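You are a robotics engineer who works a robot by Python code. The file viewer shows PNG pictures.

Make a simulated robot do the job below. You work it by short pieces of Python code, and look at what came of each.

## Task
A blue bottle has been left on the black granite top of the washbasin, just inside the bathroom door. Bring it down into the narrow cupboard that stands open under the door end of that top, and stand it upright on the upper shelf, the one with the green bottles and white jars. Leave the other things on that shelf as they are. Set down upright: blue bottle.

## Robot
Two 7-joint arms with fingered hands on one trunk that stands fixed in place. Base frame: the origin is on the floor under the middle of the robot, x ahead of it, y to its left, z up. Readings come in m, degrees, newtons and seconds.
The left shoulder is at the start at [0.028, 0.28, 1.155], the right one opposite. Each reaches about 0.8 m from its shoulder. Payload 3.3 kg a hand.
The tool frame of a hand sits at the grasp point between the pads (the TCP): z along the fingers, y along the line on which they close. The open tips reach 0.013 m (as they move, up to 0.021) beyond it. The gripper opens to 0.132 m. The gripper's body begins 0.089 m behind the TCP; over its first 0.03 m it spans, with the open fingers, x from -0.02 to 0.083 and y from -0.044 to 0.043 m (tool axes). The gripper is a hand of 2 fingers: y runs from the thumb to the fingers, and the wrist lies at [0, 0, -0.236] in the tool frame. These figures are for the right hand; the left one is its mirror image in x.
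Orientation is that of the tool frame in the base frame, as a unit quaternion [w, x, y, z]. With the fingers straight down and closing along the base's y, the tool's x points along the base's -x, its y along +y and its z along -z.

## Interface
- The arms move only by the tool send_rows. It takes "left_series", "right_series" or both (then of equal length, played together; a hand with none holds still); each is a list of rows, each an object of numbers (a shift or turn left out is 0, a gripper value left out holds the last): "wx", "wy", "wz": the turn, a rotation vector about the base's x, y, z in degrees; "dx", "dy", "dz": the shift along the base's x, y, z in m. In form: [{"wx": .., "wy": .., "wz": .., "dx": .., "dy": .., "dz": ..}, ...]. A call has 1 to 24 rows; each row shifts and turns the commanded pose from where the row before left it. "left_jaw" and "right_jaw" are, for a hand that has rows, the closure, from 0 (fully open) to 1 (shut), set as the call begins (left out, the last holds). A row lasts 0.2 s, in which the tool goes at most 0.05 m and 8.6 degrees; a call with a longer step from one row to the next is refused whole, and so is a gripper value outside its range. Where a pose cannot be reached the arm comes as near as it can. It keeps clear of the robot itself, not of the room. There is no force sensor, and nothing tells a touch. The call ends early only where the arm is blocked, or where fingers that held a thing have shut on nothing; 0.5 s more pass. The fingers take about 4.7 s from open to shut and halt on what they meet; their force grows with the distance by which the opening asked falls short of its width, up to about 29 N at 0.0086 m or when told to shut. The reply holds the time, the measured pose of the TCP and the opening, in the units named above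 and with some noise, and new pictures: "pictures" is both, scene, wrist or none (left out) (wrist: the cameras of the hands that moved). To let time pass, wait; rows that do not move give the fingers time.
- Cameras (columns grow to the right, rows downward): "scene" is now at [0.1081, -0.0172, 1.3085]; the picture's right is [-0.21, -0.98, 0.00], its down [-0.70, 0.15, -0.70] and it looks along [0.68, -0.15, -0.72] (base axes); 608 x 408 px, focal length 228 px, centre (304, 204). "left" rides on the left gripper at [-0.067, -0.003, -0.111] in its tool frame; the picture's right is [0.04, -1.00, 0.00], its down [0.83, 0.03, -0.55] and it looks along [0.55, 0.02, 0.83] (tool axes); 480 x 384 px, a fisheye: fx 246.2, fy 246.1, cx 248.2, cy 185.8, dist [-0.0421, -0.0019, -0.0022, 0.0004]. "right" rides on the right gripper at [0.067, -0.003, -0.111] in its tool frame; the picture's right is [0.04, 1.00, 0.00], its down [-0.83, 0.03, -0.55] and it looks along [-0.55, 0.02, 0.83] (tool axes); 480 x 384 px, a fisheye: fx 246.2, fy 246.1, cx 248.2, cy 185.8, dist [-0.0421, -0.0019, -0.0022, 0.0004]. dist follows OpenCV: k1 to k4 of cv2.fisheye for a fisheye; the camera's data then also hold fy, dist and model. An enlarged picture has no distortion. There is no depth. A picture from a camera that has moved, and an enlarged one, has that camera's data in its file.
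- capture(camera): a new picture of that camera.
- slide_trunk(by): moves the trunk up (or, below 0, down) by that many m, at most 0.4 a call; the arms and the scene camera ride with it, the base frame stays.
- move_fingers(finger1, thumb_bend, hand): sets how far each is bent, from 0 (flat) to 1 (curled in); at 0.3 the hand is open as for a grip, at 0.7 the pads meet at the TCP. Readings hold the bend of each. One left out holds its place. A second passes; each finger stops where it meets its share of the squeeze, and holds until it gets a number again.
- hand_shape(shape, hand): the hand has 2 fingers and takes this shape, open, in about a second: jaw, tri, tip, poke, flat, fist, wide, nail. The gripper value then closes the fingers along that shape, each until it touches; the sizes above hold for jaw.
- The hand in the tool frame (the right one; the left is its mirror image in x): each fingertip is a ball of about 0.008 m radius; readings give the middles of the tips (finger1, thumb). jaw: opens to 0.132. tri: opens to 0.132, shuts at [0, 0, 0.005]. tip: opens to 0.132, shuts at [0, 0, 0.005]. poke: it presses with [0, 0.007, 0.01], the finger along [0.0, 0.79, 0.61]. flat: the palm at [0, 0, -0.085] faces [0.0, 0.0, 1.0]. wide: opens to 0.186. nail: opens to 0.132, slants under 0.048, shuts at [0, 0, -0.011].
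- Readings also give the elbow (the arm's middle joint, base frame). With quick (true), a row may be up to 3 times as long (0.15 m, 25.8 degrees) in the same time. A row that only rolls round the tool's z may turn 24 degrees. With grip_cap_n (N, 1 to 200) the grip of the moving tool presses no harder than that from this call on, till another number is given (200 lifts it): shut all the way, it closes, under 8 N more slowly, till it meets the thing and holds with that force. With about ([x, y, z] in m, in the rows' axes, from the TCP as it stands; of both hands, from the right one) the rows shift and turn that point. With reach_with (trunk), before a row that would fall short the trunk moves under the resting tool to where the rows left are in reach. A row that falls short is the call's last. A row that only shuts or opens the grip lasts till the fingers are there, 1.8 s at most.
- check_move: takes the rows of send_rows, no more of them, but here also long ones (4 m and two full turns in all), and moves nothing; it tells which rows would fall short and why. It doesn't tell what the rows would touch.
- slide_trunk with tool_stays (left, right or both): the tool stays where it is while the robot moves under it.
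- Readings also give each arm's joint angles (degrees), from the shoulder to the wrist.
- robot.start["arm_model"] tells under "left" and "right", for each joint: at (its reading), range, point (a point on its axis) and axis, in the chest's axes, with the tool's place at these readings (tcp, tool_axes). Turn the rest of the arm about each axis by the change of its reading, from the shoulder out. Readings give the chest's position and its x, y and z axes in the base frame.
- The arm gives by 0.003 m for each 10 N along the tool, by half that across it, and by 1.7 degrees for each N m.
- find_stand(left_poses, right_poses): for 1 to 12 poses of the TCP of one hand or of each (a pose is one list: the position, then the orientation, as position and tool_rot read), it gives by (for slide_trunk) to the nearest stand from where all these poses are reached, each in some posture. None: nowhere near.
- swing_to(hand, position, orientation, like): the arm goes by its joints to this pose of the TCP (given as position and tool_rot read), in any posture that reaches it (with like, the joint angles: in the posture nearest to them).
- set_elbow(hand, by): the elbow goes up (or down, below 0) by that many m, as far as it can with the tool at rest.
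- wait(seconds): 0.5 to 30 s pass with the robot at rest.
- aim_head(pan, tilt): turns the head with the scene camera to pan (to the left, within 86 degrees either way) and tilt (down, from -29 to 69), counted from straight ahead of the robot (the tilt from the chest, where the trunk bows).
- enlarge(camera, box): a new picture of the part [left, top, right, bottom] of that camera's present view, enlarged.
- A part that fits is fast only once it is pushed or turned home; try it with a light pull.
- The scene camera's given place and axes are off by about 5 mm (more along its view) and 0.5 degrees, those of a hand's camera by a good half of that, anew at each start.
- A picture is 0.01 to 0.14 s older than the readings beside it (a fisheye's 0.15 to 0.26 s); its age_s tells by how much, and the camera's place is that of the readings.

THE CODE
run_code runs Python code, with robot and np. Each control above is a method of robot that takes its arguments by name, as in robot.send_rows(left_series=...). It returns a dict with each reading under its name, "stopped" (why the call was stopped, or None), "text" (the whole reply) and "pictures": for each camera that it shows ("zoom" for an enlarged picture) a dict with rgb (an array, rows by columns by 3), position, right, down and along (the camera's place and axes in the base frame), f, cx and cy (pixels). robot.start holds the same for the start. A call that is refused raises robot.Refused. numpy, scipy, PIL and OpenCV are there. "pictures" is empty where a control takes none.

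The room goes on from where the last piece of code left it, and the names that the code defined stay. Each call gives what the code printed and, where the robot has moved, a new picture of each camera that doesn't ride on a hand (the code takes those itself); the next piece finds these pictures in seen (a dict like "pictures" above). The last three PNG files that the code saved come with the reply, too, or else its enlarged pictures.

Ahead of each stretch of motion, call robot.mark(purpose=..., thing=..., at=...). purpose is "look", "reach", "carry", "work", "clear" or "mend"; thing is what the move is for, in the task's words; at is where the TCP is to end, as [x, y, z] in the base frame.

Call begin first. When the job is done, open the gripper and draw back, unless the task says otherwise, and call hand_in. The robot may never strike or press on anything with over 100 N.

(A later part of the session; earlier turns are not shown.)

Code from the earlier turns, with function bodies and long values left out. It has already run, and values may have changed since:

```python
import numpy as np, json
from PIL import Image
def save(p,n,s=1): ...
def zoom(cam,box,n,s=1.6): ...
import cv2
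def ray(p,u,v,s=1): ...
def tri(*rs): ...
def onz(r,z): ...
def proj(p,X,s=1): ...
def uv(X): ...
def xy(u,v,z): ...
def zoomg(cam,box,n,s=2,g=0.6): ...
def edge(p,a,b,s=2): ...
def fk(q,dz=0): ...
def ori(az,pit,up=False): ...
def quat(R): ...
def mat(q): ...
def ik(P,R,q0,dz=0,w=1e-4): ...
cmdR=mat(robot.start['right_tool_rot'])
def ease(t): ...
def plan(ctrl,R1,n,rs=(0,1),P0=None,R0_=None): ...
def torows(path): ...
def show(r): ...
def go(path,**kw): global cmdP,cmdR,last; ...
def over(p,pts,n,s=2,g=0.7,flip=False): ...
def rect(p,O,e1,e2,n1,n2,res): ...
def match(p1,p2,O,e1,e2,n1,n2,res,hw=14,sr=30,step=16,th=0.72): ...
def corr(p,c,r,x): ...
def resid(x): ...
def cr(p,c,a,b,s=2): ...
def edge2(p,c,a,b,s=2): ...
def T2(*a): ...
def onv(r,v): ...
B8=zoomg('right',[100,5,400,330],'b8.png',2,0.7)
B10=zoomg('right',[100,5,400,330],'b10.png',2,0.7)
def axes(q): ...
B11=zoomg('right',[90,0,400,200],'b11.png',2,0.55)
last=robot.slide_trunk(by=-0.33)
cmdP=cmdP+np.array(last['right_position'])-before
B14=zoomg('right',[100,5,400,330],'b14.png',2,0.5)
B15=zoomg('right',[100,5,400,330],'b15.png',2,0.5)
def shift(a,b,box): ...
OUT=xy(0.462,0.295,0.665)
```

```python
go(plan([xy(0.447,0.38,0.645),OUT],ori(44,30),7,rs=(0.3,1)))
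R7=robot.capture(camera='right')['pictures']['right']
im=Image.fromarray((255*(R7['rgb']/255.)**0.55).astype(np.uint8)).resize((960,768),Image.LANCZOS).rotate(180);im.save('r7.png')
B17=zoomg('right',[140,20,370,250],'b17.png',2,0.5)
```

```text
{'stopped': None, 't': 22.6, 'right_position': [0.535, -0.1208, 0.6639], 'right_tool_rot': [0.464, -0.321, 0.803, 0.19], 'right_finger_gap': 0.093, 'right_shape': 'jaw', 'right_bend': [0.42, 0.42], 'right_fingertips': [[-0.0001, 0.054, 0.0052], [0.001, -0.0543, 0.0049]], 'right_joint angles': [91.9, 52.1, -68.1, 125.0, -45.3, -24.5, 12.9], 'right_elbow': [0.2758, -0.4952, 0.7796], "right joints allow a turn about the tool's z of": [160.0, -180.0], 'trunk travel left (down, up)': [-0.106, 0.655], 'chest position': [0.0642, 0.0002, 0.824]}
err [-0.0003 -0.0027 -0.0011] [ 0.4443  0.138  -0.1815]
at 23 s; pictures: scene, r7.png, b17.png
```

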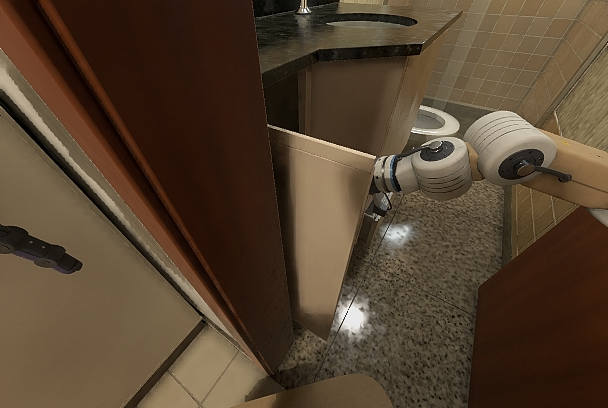

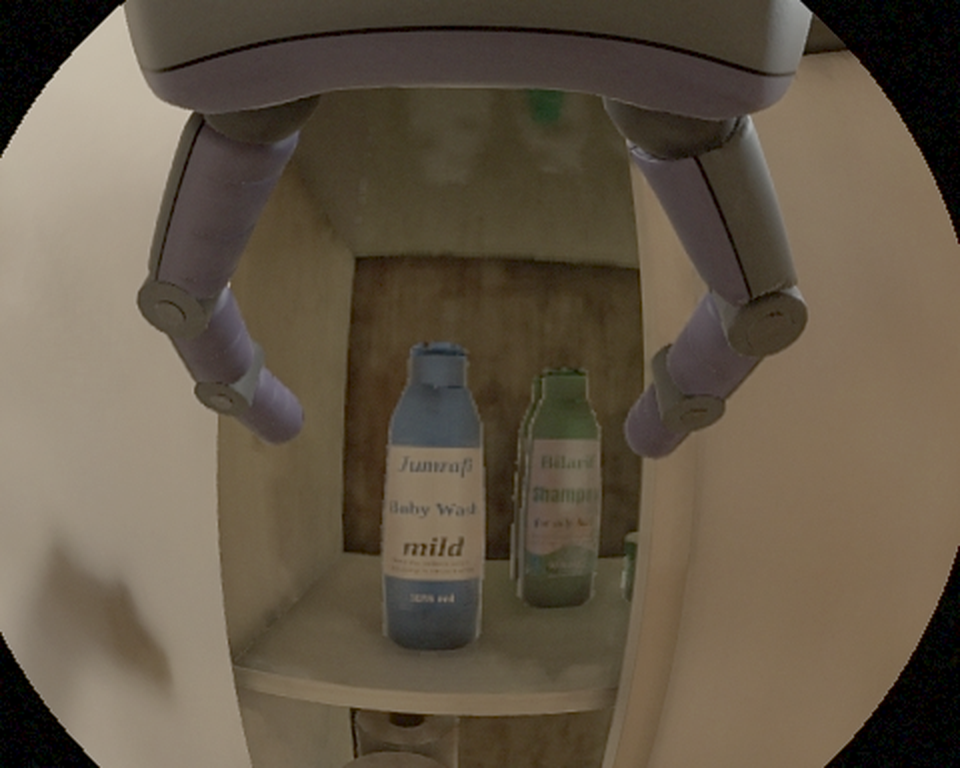

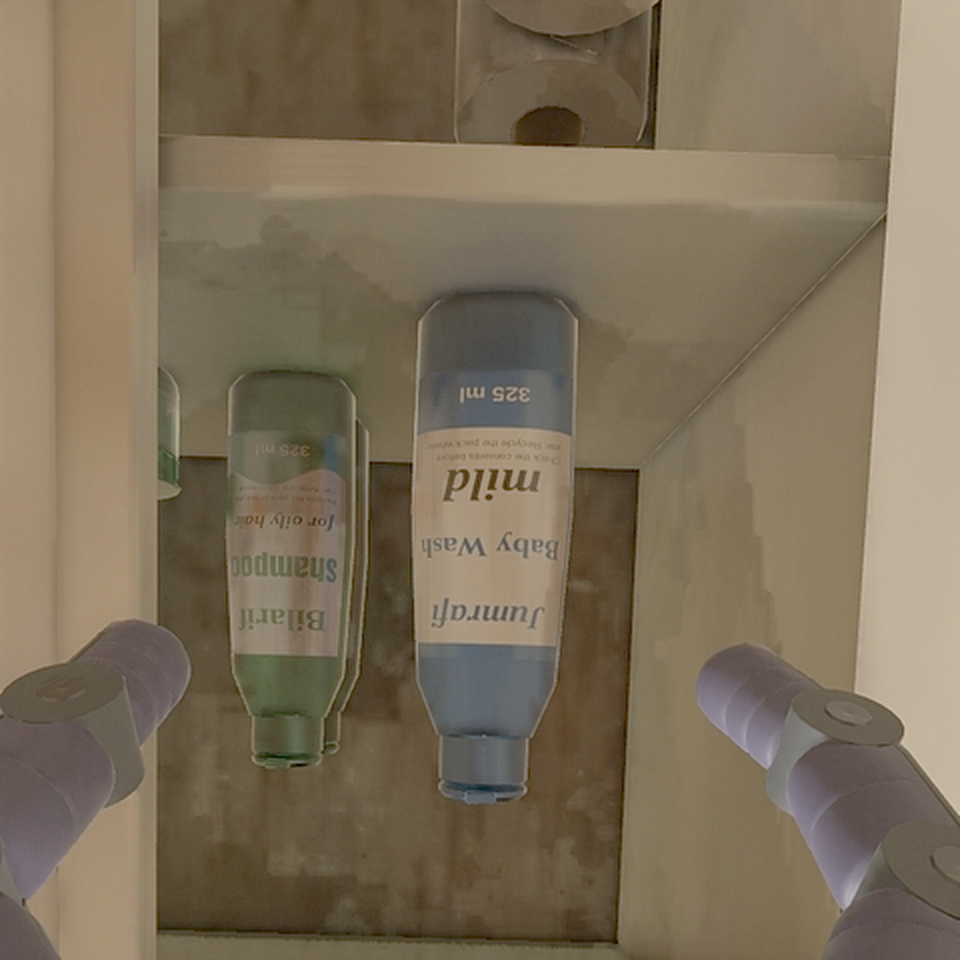

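Request:
hand_in()

```text
Handed in.
```

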